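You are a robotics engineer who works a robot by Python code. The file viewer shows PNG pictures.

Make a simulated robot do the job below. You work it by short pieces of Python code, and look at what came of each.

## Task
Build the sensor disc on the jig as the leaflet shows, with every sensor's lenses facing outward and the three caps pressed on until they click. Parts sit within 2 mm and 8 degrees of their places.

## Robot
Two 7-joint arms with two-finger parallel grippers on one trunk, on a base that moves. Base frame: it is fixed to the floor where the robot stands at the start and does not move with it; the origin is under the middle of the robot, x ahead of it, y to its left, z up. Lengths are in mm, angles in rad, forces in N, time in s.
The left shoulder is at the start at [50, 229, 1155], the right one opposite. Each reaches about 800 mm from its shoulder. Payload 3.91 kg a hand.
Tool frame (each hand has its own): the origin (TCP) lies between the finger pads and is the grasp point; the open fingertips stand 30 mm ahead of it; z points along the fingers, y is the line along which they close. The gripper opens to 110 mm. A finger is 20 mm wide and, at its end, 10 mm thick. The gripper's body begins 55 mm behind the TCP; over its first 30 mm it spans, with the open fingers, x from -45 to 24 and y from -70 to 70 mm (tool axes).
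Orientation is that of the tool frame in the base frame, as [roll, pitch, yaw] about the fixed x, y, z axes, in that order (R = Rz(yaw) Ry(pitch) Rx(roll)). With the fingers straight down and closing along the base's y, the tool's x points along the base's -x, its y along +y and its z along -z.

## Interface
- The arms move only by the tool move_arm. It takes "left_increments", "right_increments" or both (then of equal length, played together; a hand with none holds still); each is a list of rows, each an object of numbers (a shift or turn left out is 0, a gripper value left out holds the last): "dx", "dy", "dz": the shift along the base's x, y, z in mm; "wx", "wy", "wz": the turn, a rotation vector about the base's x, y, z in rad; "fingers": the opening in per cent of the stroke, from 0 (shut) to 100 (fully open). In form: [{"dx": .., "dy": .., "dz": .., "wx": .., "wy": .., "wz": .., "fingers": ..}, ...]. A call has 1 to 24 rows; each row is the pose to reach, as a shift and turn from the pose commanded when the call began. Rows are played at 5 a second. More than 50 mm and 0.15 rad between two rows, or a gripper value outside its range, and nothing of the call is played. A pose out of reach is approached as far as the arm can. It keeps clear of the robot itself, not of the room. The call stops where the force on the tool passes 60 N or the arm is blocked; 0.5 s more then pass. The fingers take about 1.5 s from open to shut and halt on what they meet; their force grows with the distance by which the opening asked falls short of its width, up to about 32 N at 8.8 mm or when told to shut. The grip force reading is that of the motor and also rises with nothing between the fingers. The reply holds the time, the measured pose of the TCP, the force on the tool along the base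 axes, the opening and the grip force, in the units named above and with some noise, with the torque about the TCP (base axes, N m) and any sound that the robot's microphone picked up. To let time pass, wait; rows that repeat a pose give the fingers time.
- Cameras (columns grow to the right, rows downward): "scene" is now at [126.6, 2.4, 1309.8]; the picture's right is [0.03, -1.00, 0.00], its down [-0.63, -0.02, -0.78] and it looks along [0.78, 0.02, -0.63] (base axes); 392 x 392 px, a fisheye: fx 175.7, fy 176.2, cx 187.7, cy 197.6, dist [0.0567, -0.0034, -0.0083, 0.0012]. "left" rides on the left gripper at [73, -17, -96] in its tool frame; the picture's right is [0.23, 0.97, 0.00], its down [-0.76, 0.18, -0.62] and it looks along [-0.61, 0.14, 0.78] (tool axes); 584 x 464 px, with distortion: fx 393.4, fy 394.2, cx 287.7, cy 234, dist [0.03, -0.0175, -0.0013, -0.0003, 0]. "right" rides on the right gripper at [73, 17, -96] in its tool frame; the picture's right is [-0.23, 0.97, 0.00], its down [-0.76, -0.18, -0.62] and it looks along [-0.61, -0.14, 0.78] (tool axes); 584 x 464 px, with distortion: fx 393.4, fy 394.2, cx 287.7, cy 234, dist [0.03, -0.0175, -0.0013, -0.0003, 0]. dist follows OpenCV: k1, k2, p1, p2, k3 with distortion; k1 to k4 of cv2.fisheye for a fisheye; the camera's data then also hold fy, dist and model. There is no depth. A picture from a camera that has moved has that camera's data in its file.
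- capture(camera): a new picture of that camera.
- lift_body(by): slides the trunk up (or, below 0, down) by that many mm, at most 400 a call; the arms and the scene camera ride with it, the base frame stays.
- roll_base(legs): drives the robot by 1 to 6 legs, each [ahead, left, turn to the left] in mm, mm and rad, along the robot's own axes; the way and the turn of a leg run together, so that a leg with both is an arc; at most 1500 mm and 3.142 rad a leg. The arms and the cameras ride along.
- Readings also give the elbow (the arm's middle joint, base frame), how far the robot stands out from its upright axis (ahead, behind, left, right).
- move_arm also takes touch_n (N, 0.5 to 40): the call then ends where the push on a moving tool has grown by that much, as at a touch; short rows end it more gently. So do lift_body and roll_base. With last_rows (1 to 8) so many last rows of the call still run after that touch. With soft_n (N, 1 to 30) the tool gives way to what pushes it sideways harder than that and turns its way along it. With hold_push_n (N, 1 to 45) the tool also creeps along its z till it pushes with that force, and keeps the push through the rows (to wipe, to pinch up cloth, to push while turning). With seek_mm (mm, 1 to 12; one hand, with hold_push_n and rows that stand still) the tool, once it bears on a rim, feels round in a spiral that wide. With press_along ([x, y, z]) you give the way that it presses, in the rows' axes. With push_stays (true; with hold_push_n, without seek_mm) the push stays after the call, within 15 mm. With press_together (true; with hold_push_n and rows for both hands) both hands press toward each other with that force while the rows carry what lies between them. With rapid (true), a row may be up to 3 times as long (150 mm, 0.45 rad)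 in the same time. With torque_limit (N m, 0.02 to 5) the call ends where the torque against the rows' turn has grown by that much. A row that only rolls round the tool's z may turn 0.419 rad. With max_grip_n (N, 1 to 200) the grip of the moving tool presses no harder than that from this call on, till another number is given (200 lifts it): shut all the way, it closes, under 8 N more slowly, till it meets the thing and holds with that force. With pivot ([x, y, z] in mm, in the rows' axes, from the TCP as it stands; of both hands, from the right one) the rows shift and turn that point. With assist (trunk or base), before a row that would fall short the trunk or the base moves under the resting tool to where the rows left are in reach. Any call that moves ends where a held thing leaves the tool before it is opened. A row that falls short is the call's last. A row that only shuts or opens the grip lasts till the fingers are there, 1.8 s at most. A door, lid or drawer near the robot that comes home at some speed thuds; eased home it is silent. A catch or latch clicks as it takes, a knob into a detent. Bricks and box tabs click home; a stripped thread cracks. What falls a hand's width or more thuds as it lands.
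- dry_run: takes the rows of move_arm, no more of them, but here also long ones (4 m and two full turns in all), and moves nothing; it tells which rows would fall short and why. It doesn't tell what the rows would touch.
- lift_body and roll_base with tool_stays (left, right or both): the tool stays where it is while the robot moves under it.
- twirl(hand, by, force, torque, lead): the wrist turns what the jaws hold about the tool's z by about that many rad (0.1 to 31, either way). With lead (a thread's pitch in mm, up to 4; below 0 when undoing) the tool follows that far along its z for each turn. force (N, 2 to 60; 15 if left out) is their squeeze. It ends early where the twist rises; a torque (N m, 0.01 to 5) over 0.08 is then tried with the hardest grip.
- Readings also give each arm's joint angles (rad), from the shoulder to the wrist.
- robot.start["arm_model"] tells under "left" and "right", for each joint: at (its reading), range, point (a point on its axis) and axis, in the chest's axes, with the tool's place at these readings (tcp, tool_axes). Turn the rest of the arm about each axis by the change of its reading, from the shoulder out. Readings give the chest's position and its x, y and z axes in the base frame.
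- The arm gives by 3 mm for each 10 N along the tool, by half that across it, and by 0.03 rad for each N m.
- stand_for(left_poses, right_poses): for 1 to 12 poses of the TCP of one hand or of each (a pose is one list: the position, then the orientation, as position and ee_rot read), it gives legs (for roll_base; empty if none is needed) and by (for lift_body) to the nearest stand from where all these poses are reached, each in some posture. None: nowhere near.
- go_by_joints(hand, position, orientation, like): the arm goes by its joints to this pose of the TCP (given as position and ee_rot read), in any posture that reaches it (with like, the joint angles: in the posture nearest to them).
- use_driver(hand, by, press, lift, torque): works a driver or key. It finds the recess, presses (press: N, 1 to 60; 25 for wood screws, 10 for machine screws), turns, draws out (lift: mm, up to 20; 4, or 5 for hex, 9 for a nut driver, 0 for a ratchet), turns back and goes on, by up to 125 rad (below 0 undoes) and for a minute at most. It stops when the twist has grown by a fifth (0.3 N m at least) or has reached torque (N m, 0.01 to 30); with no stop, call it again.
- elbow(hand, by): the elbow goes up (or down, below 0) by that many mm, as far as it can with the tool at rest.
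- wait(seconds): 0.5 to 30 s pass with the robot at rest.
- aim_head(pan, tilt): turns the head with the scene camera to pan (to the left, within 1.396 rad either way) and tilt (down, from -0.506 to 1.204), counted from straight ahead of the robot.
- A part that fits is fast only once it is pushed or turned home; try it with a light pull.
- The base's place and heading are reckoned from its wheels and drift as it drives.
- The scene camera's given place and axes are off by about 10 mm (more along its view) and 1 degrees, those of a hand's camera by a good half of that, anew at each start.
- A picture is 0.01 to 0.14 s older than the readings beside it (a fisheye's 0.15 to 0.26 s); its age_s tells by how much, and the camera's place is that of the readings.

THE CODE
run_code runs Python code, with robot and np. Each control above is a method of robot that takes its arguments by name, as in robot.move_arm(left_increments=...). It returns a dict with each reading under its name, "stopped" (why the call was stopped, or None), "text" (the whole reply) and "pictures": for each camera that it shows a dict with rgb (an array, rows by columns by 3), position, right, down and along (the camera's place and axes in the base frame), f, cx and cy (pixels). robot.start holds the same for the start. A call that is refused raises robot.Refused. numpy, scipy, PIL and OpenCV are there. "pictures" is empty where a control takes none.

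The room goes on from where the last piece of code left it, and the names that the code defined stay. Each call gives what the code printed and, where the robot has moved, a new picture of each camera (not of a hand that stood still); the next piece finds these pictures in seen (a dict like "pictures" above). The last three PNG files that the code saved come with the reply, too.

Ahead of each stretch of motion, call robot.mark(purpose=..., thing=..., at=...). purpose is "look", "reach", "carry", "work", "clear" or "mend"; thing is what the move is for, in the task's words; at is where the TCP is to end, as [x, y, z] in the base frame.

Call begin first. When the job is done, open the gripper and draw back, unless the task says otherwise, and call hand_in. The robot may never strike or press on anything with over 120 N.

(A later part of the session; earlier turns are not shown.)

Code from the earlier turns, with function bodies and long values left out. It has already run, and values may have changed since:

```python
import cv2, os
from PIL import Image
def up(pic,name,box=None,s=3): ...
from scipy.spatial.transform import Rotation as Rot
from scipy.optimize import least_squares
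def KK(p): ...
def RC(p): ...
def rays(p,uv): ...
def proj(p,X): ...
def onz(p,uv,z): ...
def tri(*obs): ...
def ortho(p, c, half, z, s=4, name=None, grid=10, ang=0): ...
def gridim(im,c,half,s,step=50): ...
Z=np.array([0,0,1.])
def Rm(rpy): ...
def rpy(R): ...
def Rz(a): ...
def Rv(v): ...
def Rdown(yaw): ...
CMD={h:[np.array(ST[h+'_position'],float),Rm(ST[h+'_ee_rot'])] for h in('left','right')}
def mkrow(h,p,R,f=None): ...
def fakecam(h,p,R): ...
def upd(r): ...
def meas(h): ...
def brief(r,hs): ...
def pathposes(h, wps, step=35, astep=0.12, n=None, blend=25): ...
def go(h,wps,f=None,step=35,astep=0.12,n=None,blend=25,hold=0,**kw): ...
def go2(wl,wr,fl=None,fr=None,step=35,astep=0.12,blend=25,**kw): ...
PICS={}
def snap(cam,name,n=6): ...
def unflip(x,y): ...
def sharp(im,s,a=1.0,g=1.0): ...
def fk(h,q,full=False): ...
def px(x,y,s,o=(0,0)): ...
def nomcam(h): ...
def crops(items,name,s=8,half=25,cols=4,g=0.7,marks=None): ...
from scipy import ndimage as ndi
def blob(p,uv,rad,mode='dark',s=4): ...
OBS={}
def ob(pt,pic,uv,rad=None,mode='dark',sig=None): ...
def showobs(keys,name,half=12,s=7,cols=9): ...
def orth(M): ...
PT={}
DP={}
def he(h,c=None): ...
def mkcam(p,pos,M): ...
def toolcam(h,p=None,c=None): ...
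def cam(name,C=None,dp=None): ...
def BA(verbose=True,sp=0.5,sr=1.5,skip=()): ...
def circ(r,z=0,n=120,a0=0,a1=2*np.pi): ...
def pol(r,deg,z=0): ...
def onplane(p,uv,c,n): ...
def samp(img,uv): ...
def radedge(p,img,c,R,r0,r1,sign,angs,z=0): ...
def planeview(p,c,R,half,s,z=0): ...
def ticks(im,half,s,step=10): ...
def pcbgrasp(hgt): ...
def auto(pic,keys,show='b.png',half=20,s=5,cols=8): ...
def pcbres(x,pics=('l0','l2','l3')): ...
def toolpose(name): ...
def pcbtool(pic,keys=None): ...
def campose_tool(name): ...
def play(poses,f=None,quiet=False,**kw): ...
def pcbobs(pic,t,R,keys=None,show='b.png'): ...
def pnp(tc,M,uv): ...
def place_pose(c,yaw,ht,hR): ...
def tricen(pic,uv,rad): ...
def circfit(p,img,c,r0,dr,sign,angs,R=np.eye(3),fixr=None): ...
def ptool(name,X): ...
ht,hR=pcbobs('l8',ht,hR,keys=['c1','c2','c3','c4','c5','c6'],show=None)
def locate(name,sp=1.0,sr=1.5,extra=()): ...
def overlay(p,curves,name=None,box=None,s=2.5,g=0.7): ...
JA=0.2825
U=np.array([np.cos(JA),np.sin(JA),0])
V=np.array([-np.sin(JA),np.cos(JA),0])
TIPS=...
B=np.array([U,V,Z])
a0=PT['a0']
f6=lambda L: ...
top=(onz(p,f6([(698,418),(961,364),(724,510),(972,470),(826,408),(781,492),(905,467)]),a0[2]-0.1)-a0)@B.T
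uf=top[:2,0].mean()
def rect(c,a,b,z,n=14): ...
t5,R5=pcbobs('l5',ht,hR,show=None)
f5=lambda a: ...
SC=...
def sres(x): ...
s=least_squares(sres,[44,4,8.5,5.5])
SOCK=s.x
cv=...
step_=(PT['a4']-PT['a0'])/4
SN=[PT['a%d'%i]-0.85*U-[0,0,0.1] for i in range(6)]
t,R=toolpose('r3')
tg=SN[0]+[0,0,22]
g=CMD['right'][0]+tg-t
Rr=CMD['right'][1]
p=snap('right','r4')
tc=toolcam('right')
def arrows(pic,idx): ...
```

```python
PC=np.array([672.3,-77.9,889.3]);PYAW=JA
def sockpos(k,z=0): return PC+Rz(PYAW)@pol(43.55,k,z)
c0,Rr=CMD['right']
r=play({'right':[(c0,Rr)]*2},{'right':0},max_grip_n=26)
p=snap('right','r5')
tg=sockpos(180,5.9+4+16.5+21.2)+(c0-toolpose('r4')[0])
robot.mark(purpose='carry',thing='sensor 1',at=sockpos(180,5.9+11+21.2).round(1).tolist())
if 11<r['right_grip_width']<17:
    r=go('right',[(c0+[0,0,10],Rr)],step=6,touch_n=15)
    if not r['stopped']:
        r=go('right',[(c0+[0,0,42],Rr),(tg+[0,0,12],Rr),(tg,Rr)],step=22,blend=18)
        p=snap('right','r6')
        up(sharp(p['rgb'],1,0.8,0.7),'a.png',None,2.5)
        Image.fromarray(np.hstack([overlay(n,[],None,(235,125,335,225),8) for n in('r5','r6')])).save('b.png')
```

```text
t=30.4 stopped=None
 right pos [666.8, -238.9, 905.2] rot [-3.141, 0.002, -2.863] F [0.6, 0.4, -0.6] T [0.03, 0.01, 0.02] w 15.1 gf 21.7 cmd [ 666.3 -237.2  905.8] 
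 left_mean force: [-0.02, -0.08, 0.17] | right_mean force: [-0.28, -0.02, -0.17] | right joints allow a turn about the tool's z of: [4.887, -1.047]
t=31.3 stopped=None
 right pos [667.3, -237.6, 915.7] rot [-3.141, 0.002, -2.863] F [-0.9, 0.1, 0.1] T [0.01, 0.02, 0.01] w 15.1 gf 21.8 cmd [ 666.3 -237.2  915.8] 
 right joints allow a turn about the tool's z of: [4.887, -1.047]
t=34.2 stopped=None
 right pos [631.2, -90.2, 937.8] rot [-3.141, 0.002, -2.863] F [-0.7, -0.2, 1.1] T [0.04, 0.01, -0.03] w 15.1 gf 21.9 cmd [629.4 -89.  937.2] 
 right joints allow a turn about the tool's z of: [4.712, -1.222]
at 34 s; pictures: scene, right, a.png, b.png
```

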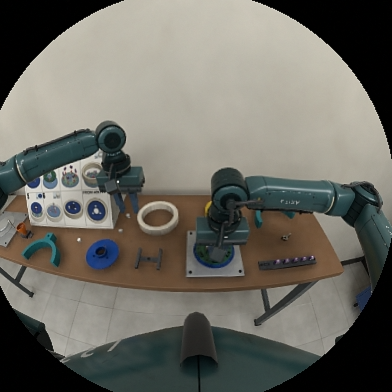

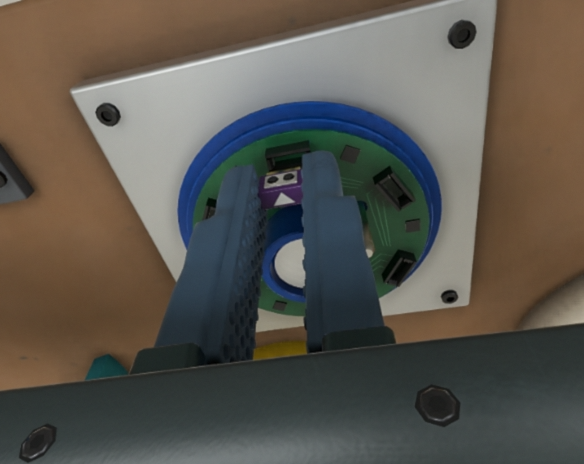

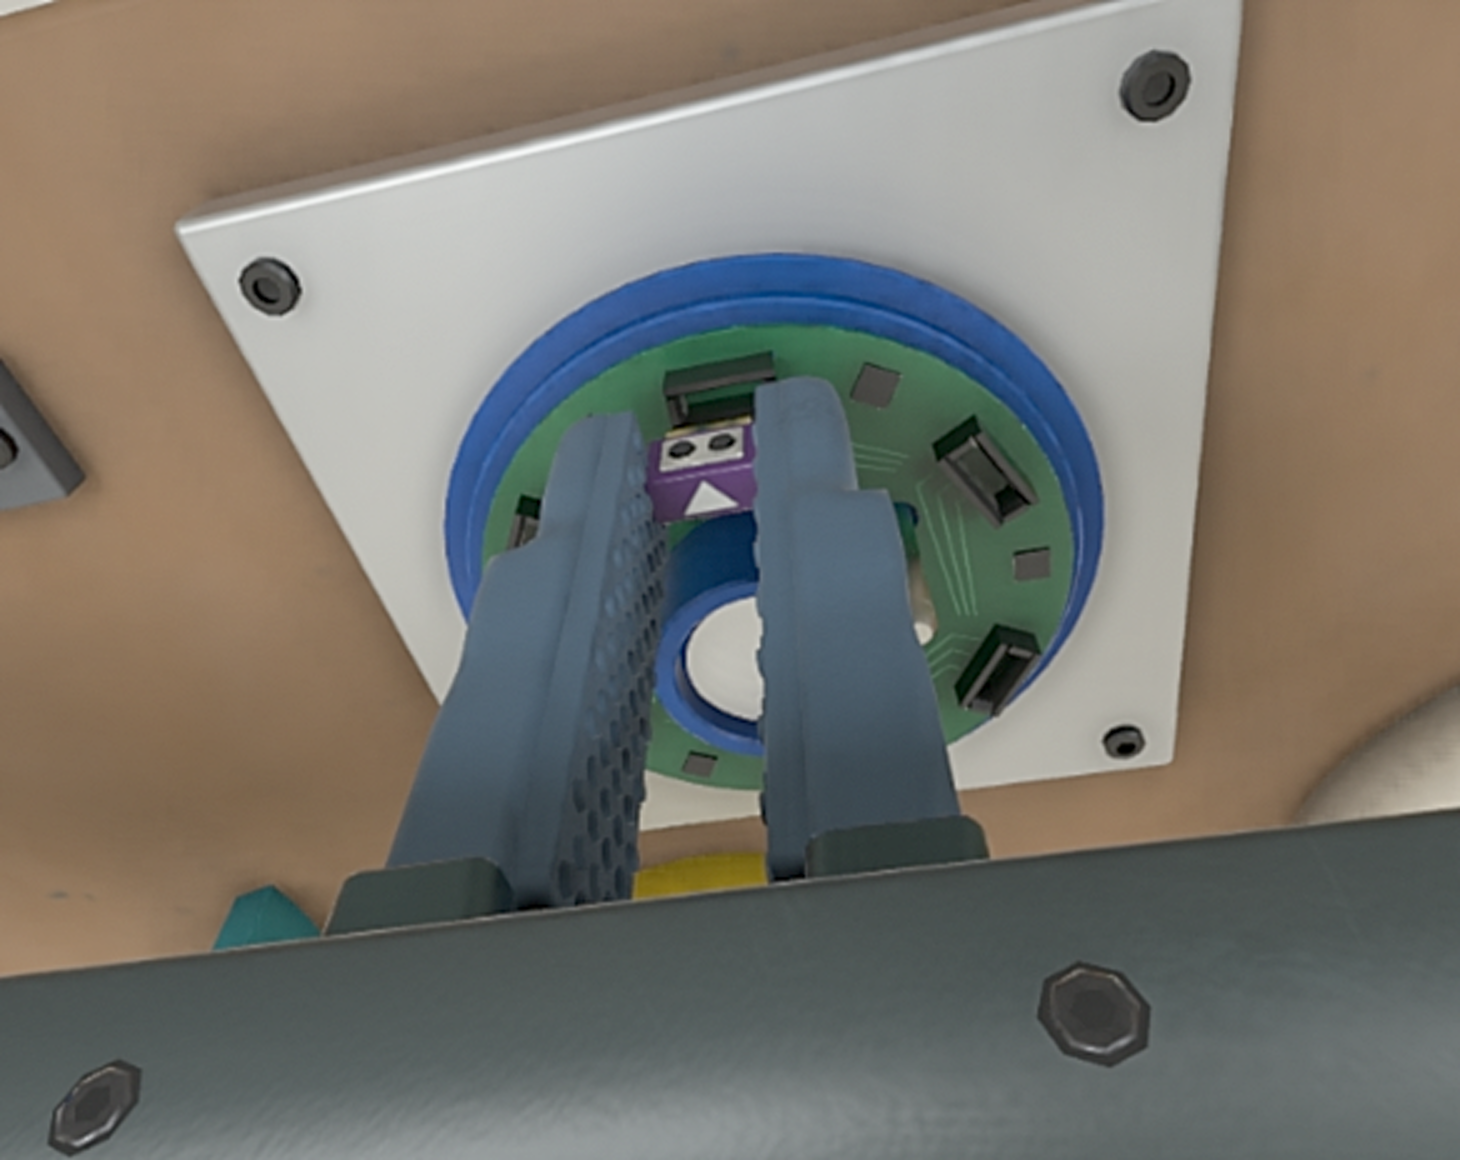

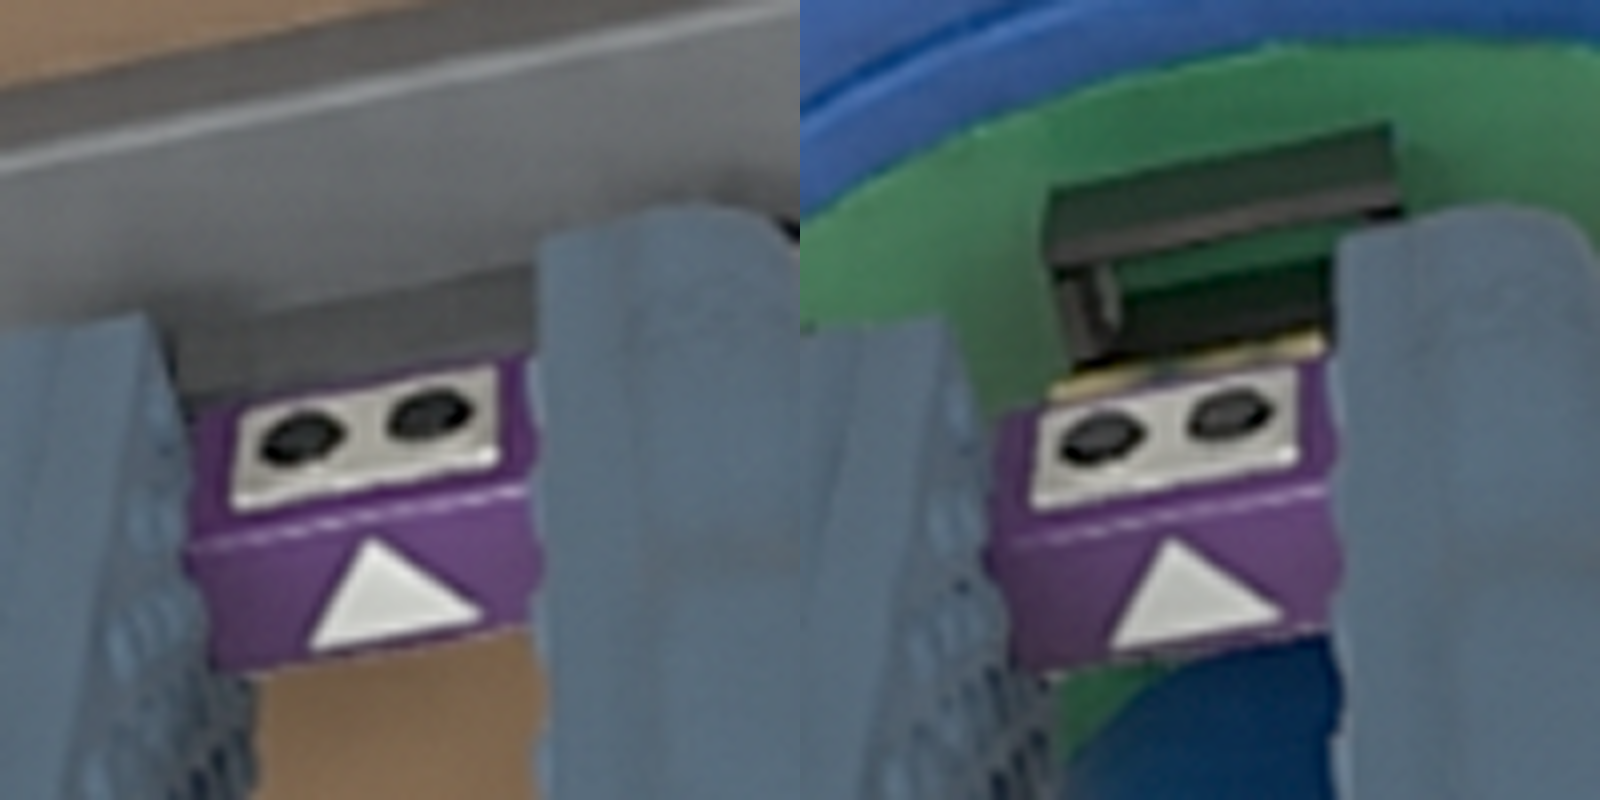

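```python
def fingermask(pic):
    p=PICS[pic];h=p['cam'];w=p['st'][h+'_grip_width']/2;tc=toolcam(h);m=np.zeros((464,584),np.uint8)
    for s in(1,-1):
        for (y0,y1,z0,z1) in((w-0.5,w+10.5,5,30.3),(w-0.5,w+17,-35,10)):
            q=proj(tc,[(x,s*y,z) for x in(-10.5,10.5) for y in(y0,y1) for z in(z0,z1)]);cv2.fillConvexPoly(m,cv2.convexHull(q.astype(np.int32)),1)
    e=[(0,305),(584,386)] if h=='left' else [(0,388),(584,319)]
    cv2.fillConvexPoly(m,np.array(e+[(584,464),(0,464)],np.int32),1);m[0,:]=m[:,0]=m[:,-1]=1
    return ndi.distance_transform_edt(1-m)
def vis(D,uv,r): 
    uv=np.array(uv).reshape(-1,2);ok=(uv[:,0]>0)&(uv[:,0]<583)&(uv[:,1]>0)&(uv[:,1]<463);return ok&(samp(D,uv)>r)
def bolts(pic,D=None,skip=()):
    D=fingermask(pic) if D is None else D;c=cam(pic)
    for k in('bFL','bFR','bBL','bBR'):
        uv=proj(c,PT[k])[0];dep=(PT[k]-c['position'])@c['along'];rad=4.6*393/dep
        if dep>20 and k not in skip and vis(D,uv,rad*1.5+3)[0]:
            u=blob(pic,uv,rad);g=PICS[pic]['rgb'].mean(2);ring_=samp(g,u+circ(rad*1.6,0,24)[:,:2])
            if ring_.min()>1.4*samp(g,u+circ(rad*.5,0,12)[:,:2]).mean(): OBS[(k,pic)]=(u,0.3)
def edges(c,img,X,T,sign,rng=5,thr=4):
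    uv=proj(c,X);t=proj(c,X+0.01*T)-uv;t/=np.linalg.norm(t,axis=1)[:,None];n=np.c_[-t[:,1],t[:,0]]
    ss=np.arange(-rng-2,rng+2.01,0.1);prof=samp(img,uv[:,None]+n[:,None]*ss[None,:,None]);g=ndi.gaussian_filter1d(prof,8,axis=1,order=1)*10
    g=np.abs(g) if sign==0 else sign*g
    g[:,:20]=g[:,-20:]=-1e9;i=g.argmax(1);ok=(g.max(1)>thr)&(i>20)&(i<len(ss)-21)
    return uv+n*ss[i][:,None],n,ok
def pcbfit(pic,done=(),update=True):
    global PC,PYAW
    D=fingermask(pic);bolts(pic,D);locate(pic);c=cam(pic);im=c['rgb'].astype(float);G=im[...,1]-im[...,2]
    x=np.r_[PC,PYAW];chips=[]
    for a in range(30,360,60):
        M=pol(45,a,0.9);X=PC+Rz(PYAW)@M;uv=proj(c,X)[0];rad=3.2*393/((X-c['position'])@c['along'])
        if not vis(D,uv,rad*1.6+2)[0]: continue
        u=blob(pic,uv,rad,'ng');q=proj(c,X+circ(5.6,0,20))-uv+u
        if (samp(G,q)>8).all() and (samp(im[...,1]-im[...,0],q)>15).all() and np.linalg.norm(u-uv)<5: chips.append((M,u))
    M=circ(52,0,180);T=np.cross(Z,M);T/=52
    for it in range(2):
        X=x[:3]+M;e,n,ok=edges(c,G,X,T,0,4,5);ok&=vis(D,e,5)&(samp(G,proj(c,x[:3]+M*50.5/52))>8)&(samp(G,proj(c,x[:3]+M*53.3/52))<-15)
        def res(y): return np.r_[((proj(c,y[:3]+M)-e)*n).sum(1)[ok]/0.6,np.ravel([(proj(c,y[:3]+Rz(y[3])@m)[0]-u)/0.3 for m,u in chips]),(y[2]-PC[2])/0.4,(y[3]-PYAW)/0.01]
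        s=least_squares(res,x,loss='cauchy',f_scale=1.5);x=s.x
    print('pcb',x[:3],'yaw %.4f'%x[3],'n rim',ok.sum(),'chips',len(chips),'rms',np.sqrt((s.fun**2).mean()).round(2))
    if update: PC=x[:3];PYAW=x[3]
    return x
def box3(a,b,z0,z1,n=10): return np.vstack([rect([0,0],a,b,z0,n),rect([0,0],a,b,z1,n)])
def sensor_tool(pic,zt,flip=False):
    tc=toolcam('right',PICS[pic]);sx=-1 if flip else 1
    uv=tricen(pic,proj(tc,[(-0.85*sx,0,zt)])[0],9);X=onplane(tc,[uv],np.array([0,0,zt-0.1]),Z)[0]+[0.85*sx,0,0.1]
    out=''
    if not flip:
        q=proj(tc,[X+[3.75,y,6.3] for y in(-2.72,2.72)]);out=np.array([blob(pic,u,4.2)-u for u in q]).round(2).tolist()
    print('sensor in tool',X,'lens resid',out);return X
arrows('r5',[2,3]);bolts('r5');locate('r5');zt=ptool('r5',SN[0])[2];print(ptool('r5',SN[0]))
sensor_tool('r4',21.2);sensor_tool('r5',zt);st=sensor_tool('r6',zt)
pcbfit('r6')
def offs(pic,k,st):
    t,R=toolpose(pic);tip=t+R@(st+[0,0,16.5]);d=sockpos(k,5.9)-tip
    ye=(PYAW+np.radians(k)-np.arctan2(R[1,0],R[0,0])+np.pi/2)%np.pi-np.pi/2
    print('socket-tip',d,'tool',d@R,'yaw err %.4f'%ye,'tool z',R[:,2].round(4).tolist());return d,ye
def showsock(pic,k,st,name='a.png'):
    t,R=toolpose(pic)
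    overlay(pic,[np.vstack([sockpos(j)+box3(3.85,8.3,0,5.9)@Rz(PYAW+np.radians(j)).T for j in range(0,360,60)]),PC+circ(52),t+(st+box3(3.5,8,0,11))@R.T,t+(st+rect([0,0],1.6,6,16.5,10))@R.T],name,(185,105,435,300),6)
d,ye=offs('r6',180,st);showsock('r6',180,st)
```

```text
r5 dp [ 0.56  0.61  0.18 -0.   -0.04  0.09] res {'a2': [0.0, 0.0], 'a3': [-0.0, 0.0]}
[ 0.3  -0.19 21.1 ]
sensor in tool [ 0.33 -0.2  21.2 ] lens resid [[-0.34, 0.36], [-0.12, 0.19]]
sensor in tool [ 0.33 -0.09 21.1 ] lens resid [[-0.53, 0.36], [-0.2, 0.23]]
sensor in tool [ 0.31 -0.07 21.1 ] lens resid [[-0.62, 0.38], [-0.3, 0.31]]
r6 dp [ 0.12 -0.44  0.91 -0.34  0.29 -0.13] res {'bFL': [0.1, 0.0], 'bFR': [-0.1, 0.0], 'bBL': [-0.0, -0.1]}
pcb [671.45 -77.42 888.65] yaw 0.2672 n rim 83 chips 1 rms 0.44
socket-tip [-1.65  1.89 -6.56] tool [1.08 2.27 6.56] yaw err -0.0112 tool z [0.0018, -0.0004, -1.0]
at 34 s; pictures: a.png
```

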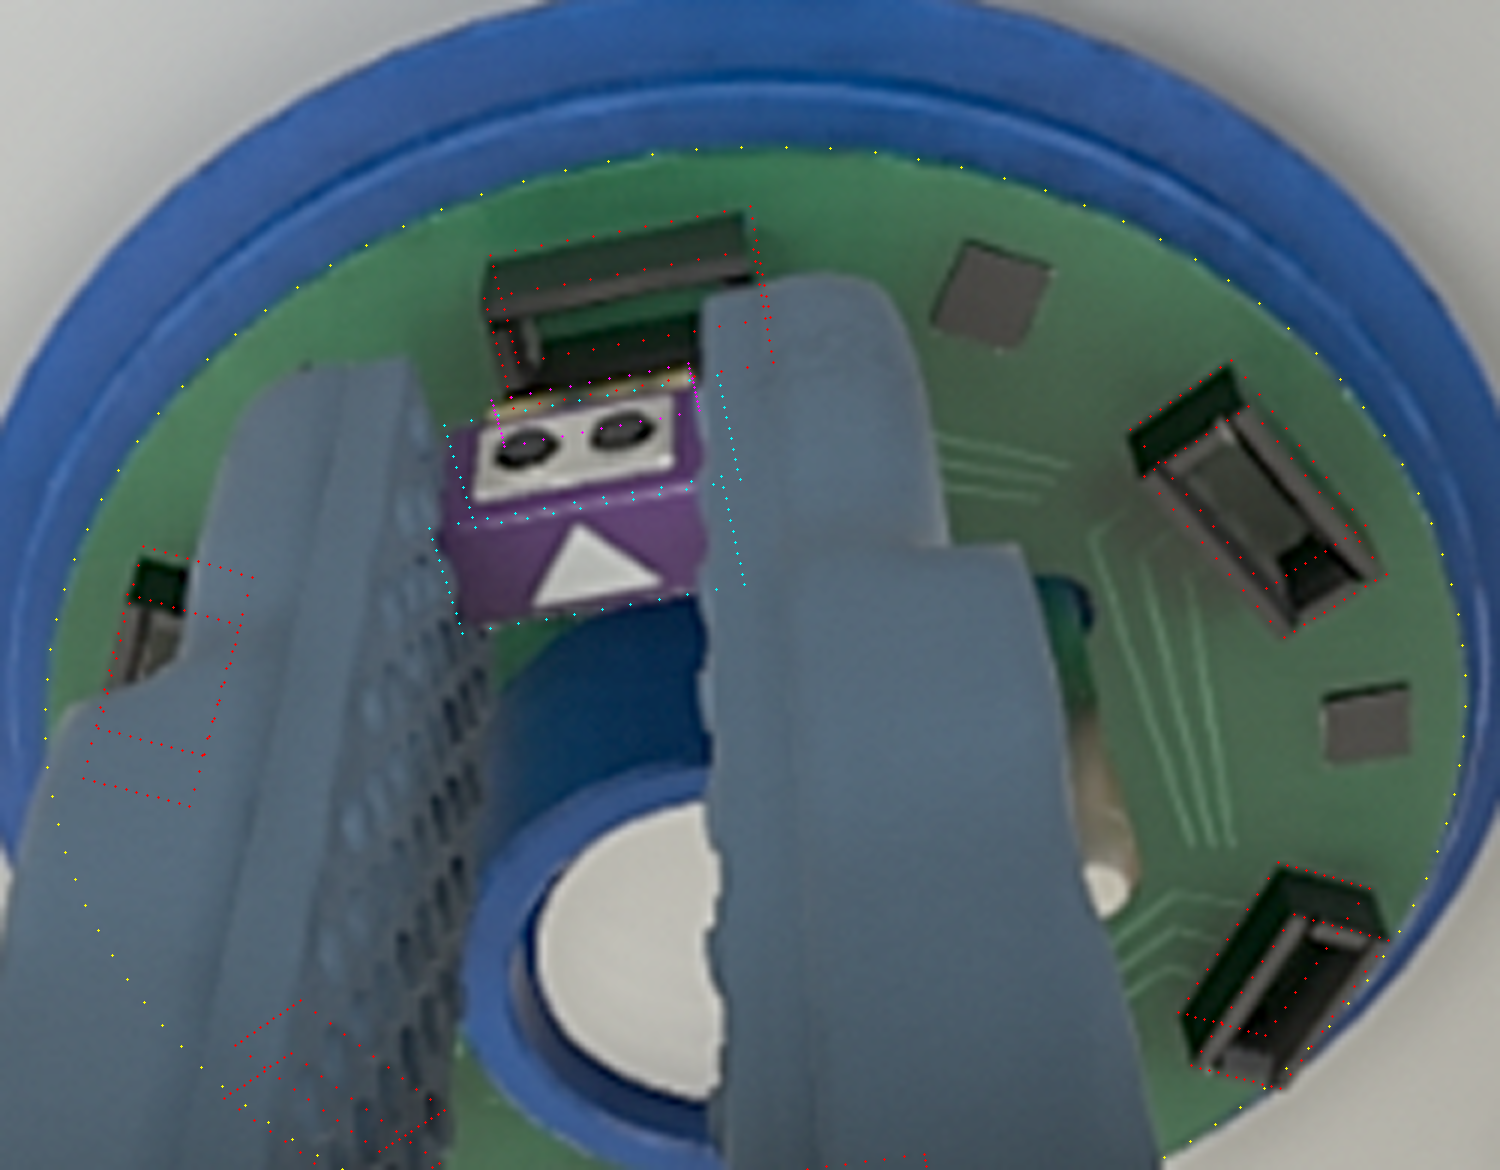

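```python
def pcbfit(pic,done=(),update=True,held=True):
    global PC,PYAW
    D=fingermask(pic);bolts(pic,D);locate(pic);bolts(pic,D);locate(pic);c=cam(pic);im=c['rgb'].astype(float);G=im[...,1]-im[...,2];GR=im[...,1]-im[...,0]
    x=np.r_[PC,PYAW];M=circ(52,0,180);T=np.cross(Z,M)/52
    t,R=toolpose(pic);hm=np.zeros((464,584),np.uint8)
    if held: cv2.fillConvexPoly(hm,cv2.convexHull(proj(c,t+box3(4.5,9,20,39)@R.T).astype(np.int32)),1);D=np.minimum(D,ndi.distance_transform_edt(1-hm))
    for it in range(3):
        chips=[];Rp=Rz(x[3])
        for a in range(30,360,60):
            m=pol(45,a,0.9);X=x[:3]+Rp@m;uv=proj(c,X)[0];rad=3.2*393/((X-c['position'])@c['along'])
            if it==0 or not vis(D,uv,rad*1.1)[0]: continue
            u=blob(pic,uv,rad,'ng');q=proj(c,X+circ(5.4,0,20))-uv+u
            if ((samp(G,q)>5)&(samp(GR,q)>10)).mean()>0.94 and np.linalg.norm(u-uv)<4: chips.append((m,u))
        e,n,ok=edges(c,G,x[:3]+M,T,0,5,5);ok&=vis(D,e,5)&(samp(G,proj(c,x[:3]+M*50/52))>8)&(samp(G,proj(c,x[:3]+M*53.6/52))<-15)
        SM=[];STt=[]
        if it>0:
          for j in range(0,360,60):
            if j in done: continue
            cs=np.array([(43.55+a*3.82,b*8.3,z) for a in(-1,1) for b in(-1,1) for z in(0,5.9)])@Rz(np.radians(j)).T
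            hi=cv2.convexHull(proj(c,x[:3]+cs@Rp.T).astype(np.float32),returnPoints=False).ravel()
            for a,b in zip(hi,np.roll(hi,-1)):
                L=np.linalg.norm(cs[b]-cs[a])
                if L>7:
                    for q in np.linspace(0.2,0.8,5): SM.append(cs[a]+q*(cs[b]-cs[a]));STt.append((cs[b]-cs[a])/L)
        if SM:
            SM=np.array(SM);e2,n2,ok2=edges(c,im[...,1],x[:3]+SM@Rp.T,np.array(STt)@Rp.T,-1,2.5,7);ok2&=vis(D,e2,3)&(samp(GR,e2-2.5*n2)>12)&(samp(G,e2-2.5*n2)>8)
        def res(y):
            r=np.r_[((proj(c,y[:3]+M)-e)*n).sum(1)[ok]/0.7,np.ravel([(proj(c,y[:3]+Rz(y[3])@m)[0]-u)/0.3 for m,u in chips]),(y[2]-PC[2])/0.3,(y[3]-PYAW)/0.02]
            if len(SM): r=np.r_[r,((proj(c,y[:3]+SM@Rz(y[3]).T)-e2)*n2).sum(1)[ok2]/0.6]
            return r
        s=least_squares(res,x,loss='cauchy',f_scale=1.5);x=s.x
    print('pcb',x[:3],'yaw %.4f'%x[3],'n rim',ok.sum(),'chips',len(chips),'sock',ok2.sum() if len(SM) else 0,'rms',np.sqrt((s.fun**2).mean()).round(2))
    if update: PC=x[:3];PYAW=x[3]
    return x
pcbfit('r6');d,ye=offs('r6',180,st);showsock('r6',180,st)
```

```text
r6 dp [ 0.12 -0.44  0.91 -0.34  0.29 -0.13] res {'bFL': [0.1, 0.0], 'bFR': [-0.1, 0.0], 'bBL': [-0.0, -0.1]}
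r6 dp [ 0.12 -0.44  0.91 -0.34  0.29 -0.13] res {'bFL': [0.1, 0.0], 'bFR': [-0.1, 0.0], 'bBL': [-0.0, -0.1]}
pcb [671.45 -77.46 888.86] yaw 0.2720 n rim 83 chips 3 sock 30 rms 0.83
socket-tip [-1.6   1.65 -6.36] tool [1.1  2.03 6.35] yaw err -0.0064 tool z [0.0018, -0.0004, -1.0]
at 34 s; pictures: a.png
```

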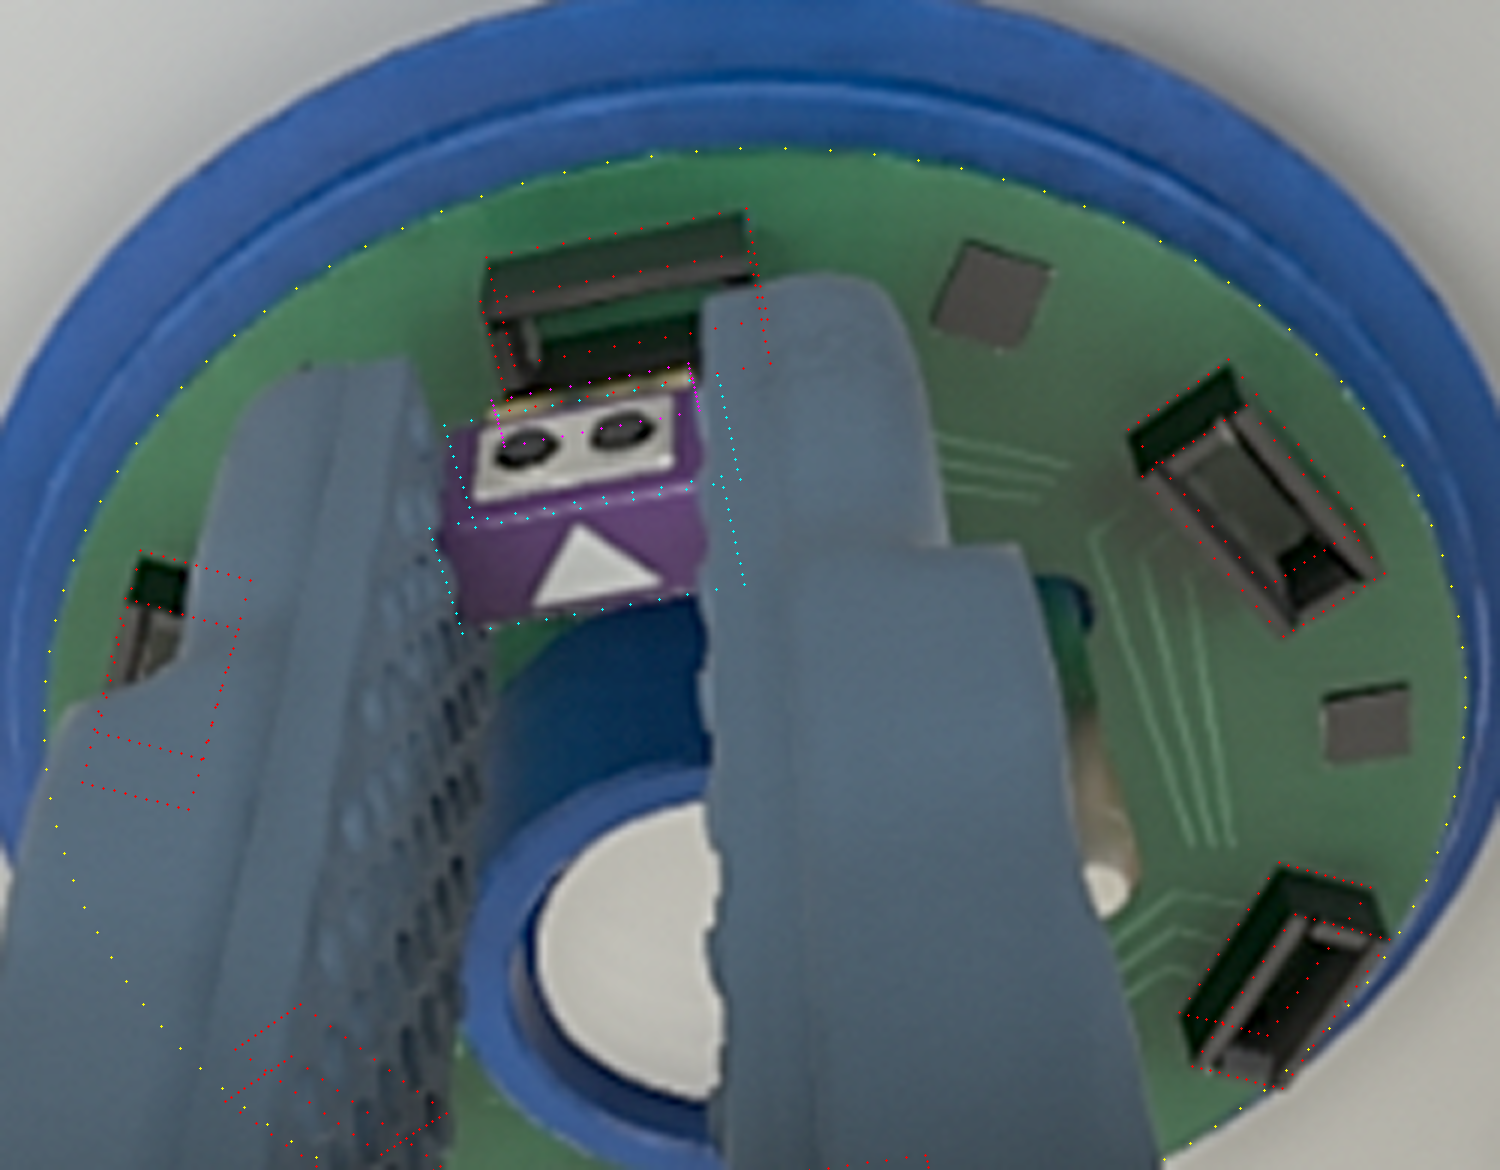

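```python
c0,Rr=CMD['right'];Rr=Rz(ye)@Rr
r=go('right',[(c0+d+[0,0,1.3],Rr)],n=3)
snap('right','r7');st=sensor_tool('r7',zt);pcbfit('r7');d,ye=offs('r7',180,st);showsock('r7',180,st)
```

```text
t=35.1 stopped=None
 right pos [629.3, -88.6, 932.0] rot [-3.141, 0.002, -2.863] F [0.6, 0.2, -0.7] T [-0.01, 0.0, 0.0] w 15.1 gf 20.9 cmd [627.8 -87.3 932.2] 
 right joints allow a turn about the tool's z of: [4.712, -1.396]
sensor in tool [ 0.31 -0.07 21.1 ] lens resid [[-0.59, 0.39], [-0.31, 0.3]]
r7 dp [-0.59 -0.8   0.2  -1.05  0.72  0.72] res {'bFL': [0.1, -0.0], 'bFR': [-0.1, 0.1], 'bBL': [-0.0, -0.2]}
r7 dp [-0.59 -0.8   0.2  -1.06  0.72  0.72] res {'bFL': [0.1, -0.0], 'bFR': [-0.1, 0.1], 'bBL': [-0.0, -0.2]}
pcb [671.35 -77.51 888.79] yaw 0.2647 n rim 66 chips 1 sock 18 rms 0.77
socket-tip [0.84 0.69 0.09] tool [-1.    0.43 -0.09] yaw err -0.0146 tool z [0.0014, -0.0011, -1.0]
at 35 s; pictures: scene, right, a.png
```

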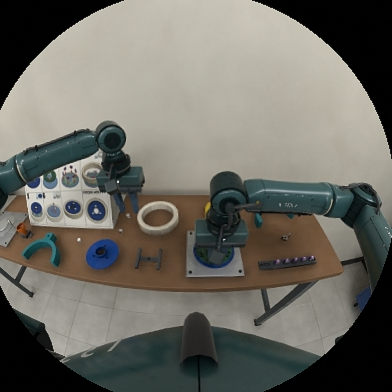

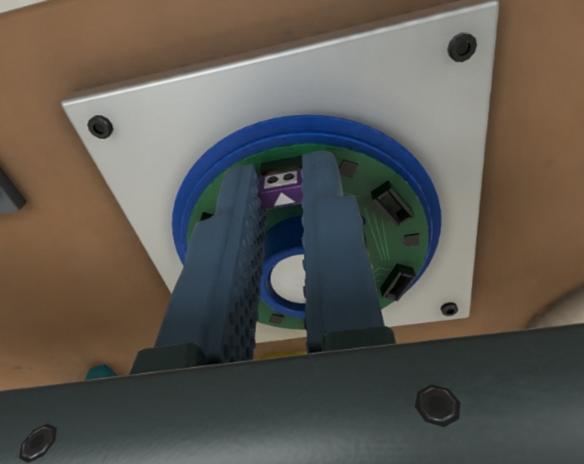

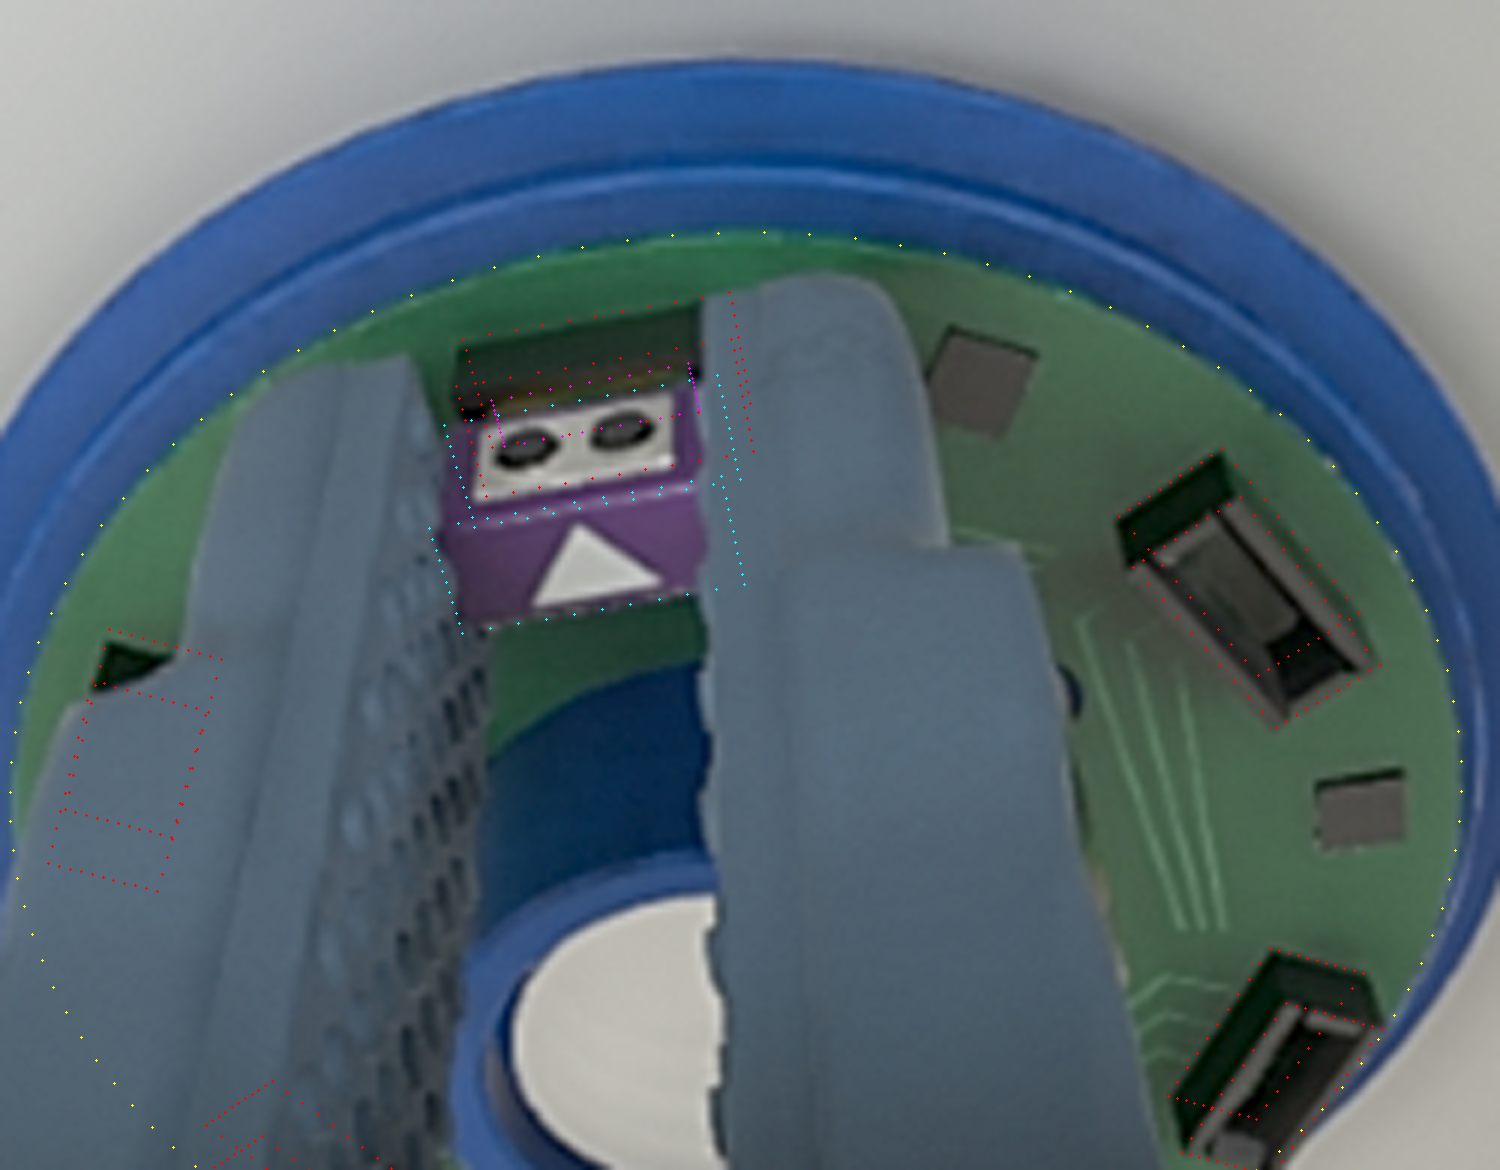

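```python
import inspect
def silh(c,ctr,r,z0,z1,n=180):
    M=circ(r,z1,n);face=((c['position']-(ctr+M))[:,:2]*M[:,:2]).sum(1)>0;M[face,2]=z0;return M
def pcbfit(pic,done=(),update=True,held=True):
    global PC,PYAW
    D=fingermask(pic);bolts(pic,D);locate(pic);c=cam(pic);im=c['rgb'].astype(float);G=im[...,1]-im[...,2];GR=im[...,1]-im[...,0]
    x=np.r_[PC,PYAW];M=silh(c,PC,52,-1.6,0);T=np.cross(Z,M)/52
    t,R=toolpose(pic);hm=np.zeros((464,584),np.uint8)
    if held: cv2.fillConvexPoly(hm,cv2.convexHull(proj(c,t+np.vstack([box3(4.2,8.5,20.5,33),rect([0,0],2,6.5,38.5)])@R.T).astype(np.int32)),1);D=np.minimum(D,ndi.distance_transform_edt(1-hm))
    for it in range(3):
        chips=[];Rp=Rz(x[3])
        for a in range(30,360,60):
            m=pol(45,a,0.6);X=x[:3]+Rp@m;uv=proj(c,X)[0];rad=3.2*393/((X-c['position'])@c['along'])
            if it==0 or not vis(D,uv,rad*1.1)[0]: continue
            u=blob(pic,uv,rad,'ng');q=proj(c,X+circ(5.4,0,20))-uv+u
            if ((samp(G,q)>3)&(samp(GR,q)>8)).mean()>0.89 and np.linalg.norm(u-uv)<4: chips.append((m,u))
        e,n,ok=edges(c,G,x[:3]+M,T,0,5,5);ok&=vis(D,e,5)&(samp(G,proj(c,x[:3]+M*50/52))>8)&(samp(G,proj(c,x[:3]+M*53.6/52))<-15)
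        SM=[];STt=[]
        if it>0:
          for j in range(0,360,60):
            if j in done: continue
            cs=np.array([(43.55+a*3.75,b*8.25,z) for a in(-1,1) for b in(-1,1) for z in(0,5.9)])@Rz(np.radians(j)).T
            hi=cv2.convexHull(proj(c,x[:3]+cs@Rp.T).astype(np.float32),returnPoints=False).ravel()
            for a,b in zip(hi,np.roll(hi,-1)):
                L=np.linalg.norm(cs[b]-cs[a])
                if L>7:
                    for q in np.linspace(0.2,0.8,5): SM.append(cs[a]+q*(cs[b]-cs[a]));STt.append((cs[b]-cs[a])/L)
        if SM:
            SM=np.array(SM);e2,n2,ok2=edges(c,im[...,1],x[:3]+SM@Rp.T,np.array(STt)@Rp.T,-1,2.5,6);ok2&=vis(D,e2,3)&(samp(GR,e2-2.5*n2)>10)&(samp(G,e2-2.5*n2)>6)
        def res(y):
            r=np.r_[((proj(c,y[:3]+M)-e)*n).sum(1)[ok]/0.9,np.ravel([(proj(c,y[:3]+Rz(y[3])@m)[0]-u)/0.3 for m,u in chips]),(y[2]-PC[2])/0.3,(y[3]-PYAW)/0.02]
            if len(SM): r=np.r_[r,((proj(c,y[:3]+SM@Rz(y[3]).T)-e2)*n2).sum(1)[ok2]/0.5]
            return r
        s=least_squares(res,x,loss='cauchy',f_scale=1.5);x=s.x
    print('pcb',x[:3],'yaw %.4f'%x[3],'n rim',ok.sum(),'chips',len(chips),'sock',ok2.sum() if len(SM) else 0,'rms',np.sqrt((s.fun**2).mean()).round(2))
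    if update: PC=x[:3];PYAW=x[3]
    return x
pcbfit('r6');offs('r6',180,st);pcbfit('r7');d,ye=offs('r7',180,st);showsock('r7',180,st)
t,R=toolpose('r5');overlay('r5',[SN[0]+box3(3.75,8.25,-11,-16.5)@Rz(JA).T,t+(st+box3(3.5,8,0,11))@R.T],'b.png',(235,135,335,225),10)
```

```text
r6 dp [ 0.12 -0.44  0.91 -0.34  0.29 -0.13] res {'bFL': [0.1, 0.0], 'bFR': [-0.1, 0.0], 'bBL': [-0.0, -0.1]}
pcb [671.94 -77.33 888.69] yaw 0.2758 n rim 83 chips 3 sock 34 rms 0.87
socket-tip [-1.06  1.62 -6.53] tool [0.59 1.85 6.53] yaw err -0.0026 tool z [0.0018, -0.0004, -1.0]
r7 dp [-0.59 -0.8   0.2  -1.06  0.72  0.72] res {'bFL': [0.1, -0.0], 'bFR': [-0.1, 0.1], 'bBL': [-0.0, -0.2]}
pcb [671.94 -77.34 888.7 ] yaw 0.2759 n rim 68 chips 1 sock 25 rms 0.95
socket-tip [ 1.56  0.38 -0.  ] tool [-1.6  -0.06  0.  ] yaw err -0.0034 tool z [0.0014, -0.0011, -1.0]
at 35 s; pictures: a.png, b.png
```

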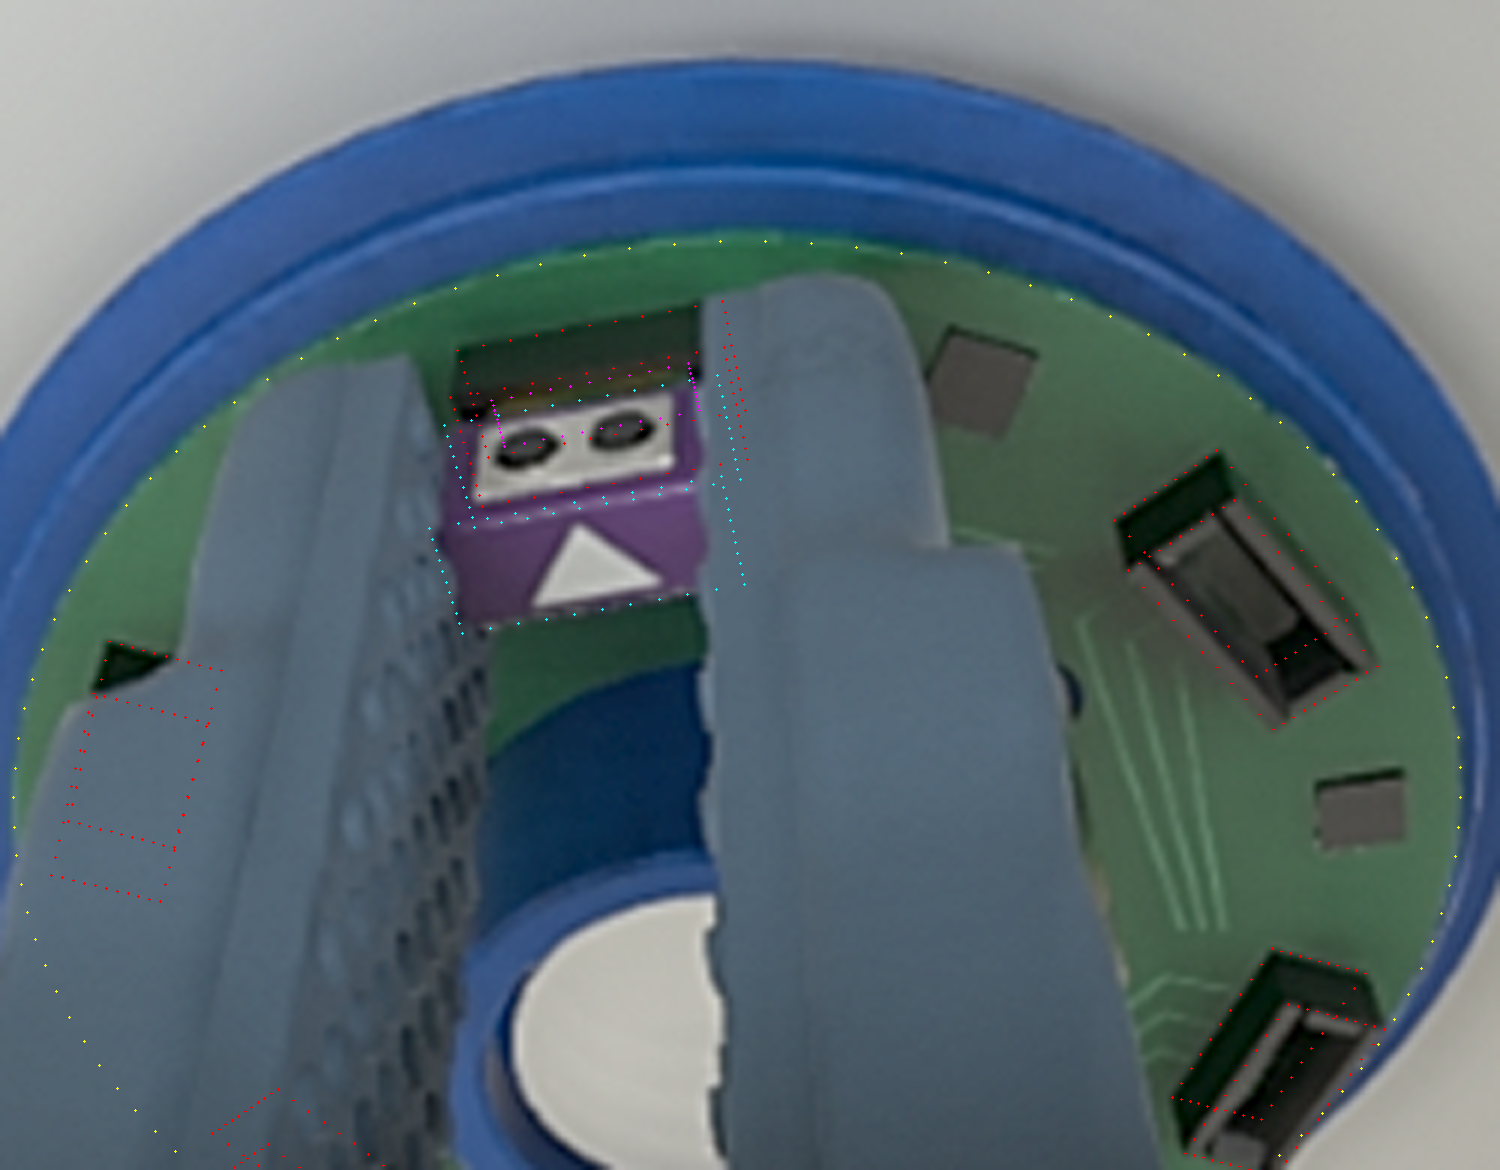

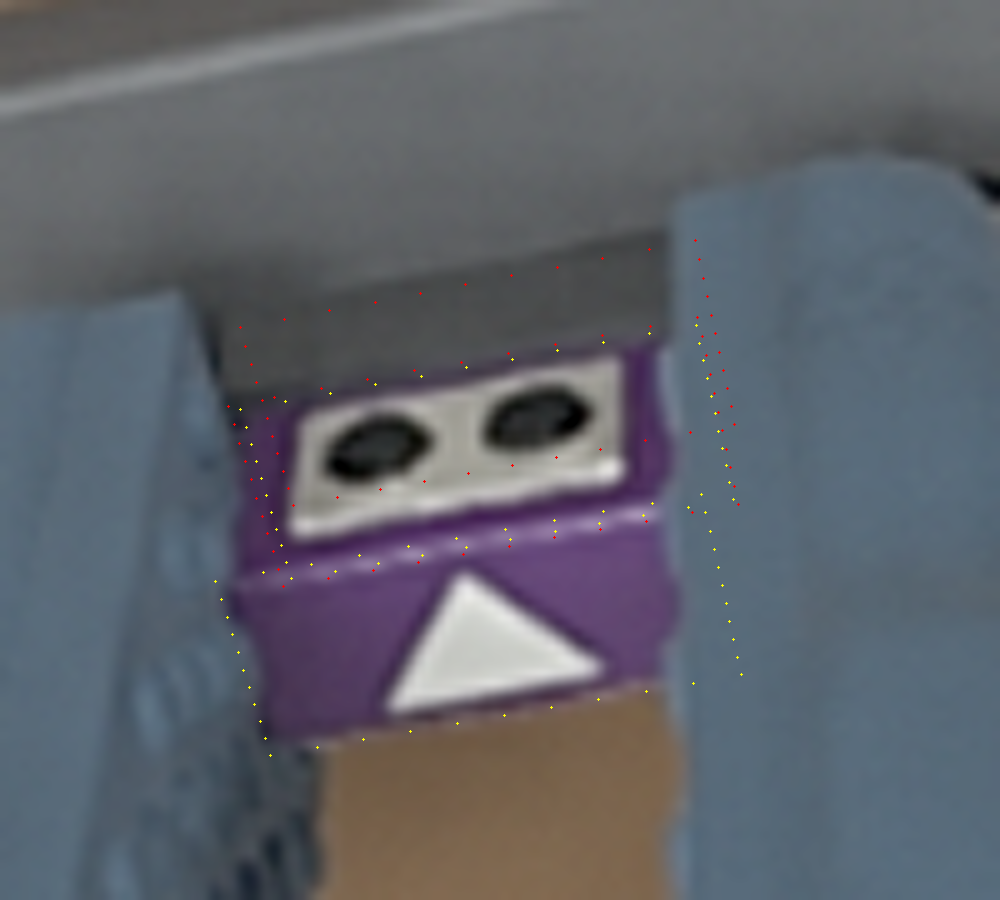

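```python
c0,Rr=CMD['right']
r=play({'right':[(c0+d*[1,1,0],Rr)]*2})
snap('right','r8');st=sensor_tool('r8',zt);pcbfit('r8');d,ye=offs('r8',180,st);print(toolpose('r8')[0]-CMD['right'][0])
```

```text
t=35.6 stopped=None
 right pos [629.9, -88.7, 932.2] rot [-3.141, 0.0, -2.863] F [0.3, -0.4, 0.3] T [-0.02, 0.02, 0.0] w 15.1 gf 22.0 cmd [629.4 -86.9 932.2] 
 right joints allow a turn about the tool's z of: [4.712, -1.396]
sensor in tool [ 0.31 -0.06 21.1 ] lens resid [[-0.67, 0.37], [-0.31, 0.28]]
r8 dp [ 0.41  0.82 -0.05 -0.26  0.27  0.4 ] res {'bFL': [0.0, 0.0], 'bFR': [-0.0, 0.1], 'bBL': [0.0, -0.1]}
pcb [671.98 -77.34 888.69] yaw 0.2759 n rim 77 chips 1 sock 25 rms 0.94
socket-tip [ 0.05 -1.14  0.05] tool [ 0.27 -1.11 -0.05] yaw err -0.0031 tool z [-0.0001, -0.0008, -1.0]
[ 0.95 -0.93 -0.04]
at 36 s; pictures: scene
```

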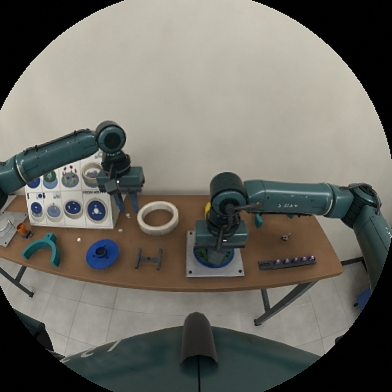

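```python
c0,Rr=CMD['right'];c1=c0+d*[1,1,0]
r=play({'right':[(c1-[0,0,z],Rr) for z in(0,0.3,1,2.5,4,5.5,7,8.5,10)]},touch_n=10)
snap('right','r9');st=sensor_tool('r9',zt);pcbfit('r9');d,ye=offs('r9',180,st);print(toolpose('r9')[0]-CMD['right'][0]);showsock('r9',180,st)
```

```text
t=37.6 stopped=None
 right pos [631.2, -88.6, 925.8] rot [-3.141, 0.004, -2.863] F [-0.8, -1.3, 8.0] T [-0.05, 0.02, 0.01] w 15.1 gf 21.6 cmd [629.4 -88.1 922.2] 
 right joints allow a turn about the tool's z of: [4.712, -1.396]
sensor in tool [ 0.32 -0.06 21.1 ] lens resid [[-0.68, 0.39], [-0.43, 0.28]]
r9 dp [-0.19  0.19 -0.14 -0.45  0.49  0.08] res {'bFL': [0.1, 0.0], 'bFR': [-0.0, 0.0], 'bBL': [-0.0, -0.1]}
pcb [671.29 -77.9  891.39] yaw 0.2840 n rim 58 chips 1 sock 24 rms 2.06
socket-tip [-1.36 -1.55  9.23] tool [ 1.7  -1.12 -9.23] yaw err 0.0053 tool z [0.0035, 0.0001, -1.0]
[ 1.6  -0.32  3.48]
at 38 s; pictures: scene, right, a.png
```

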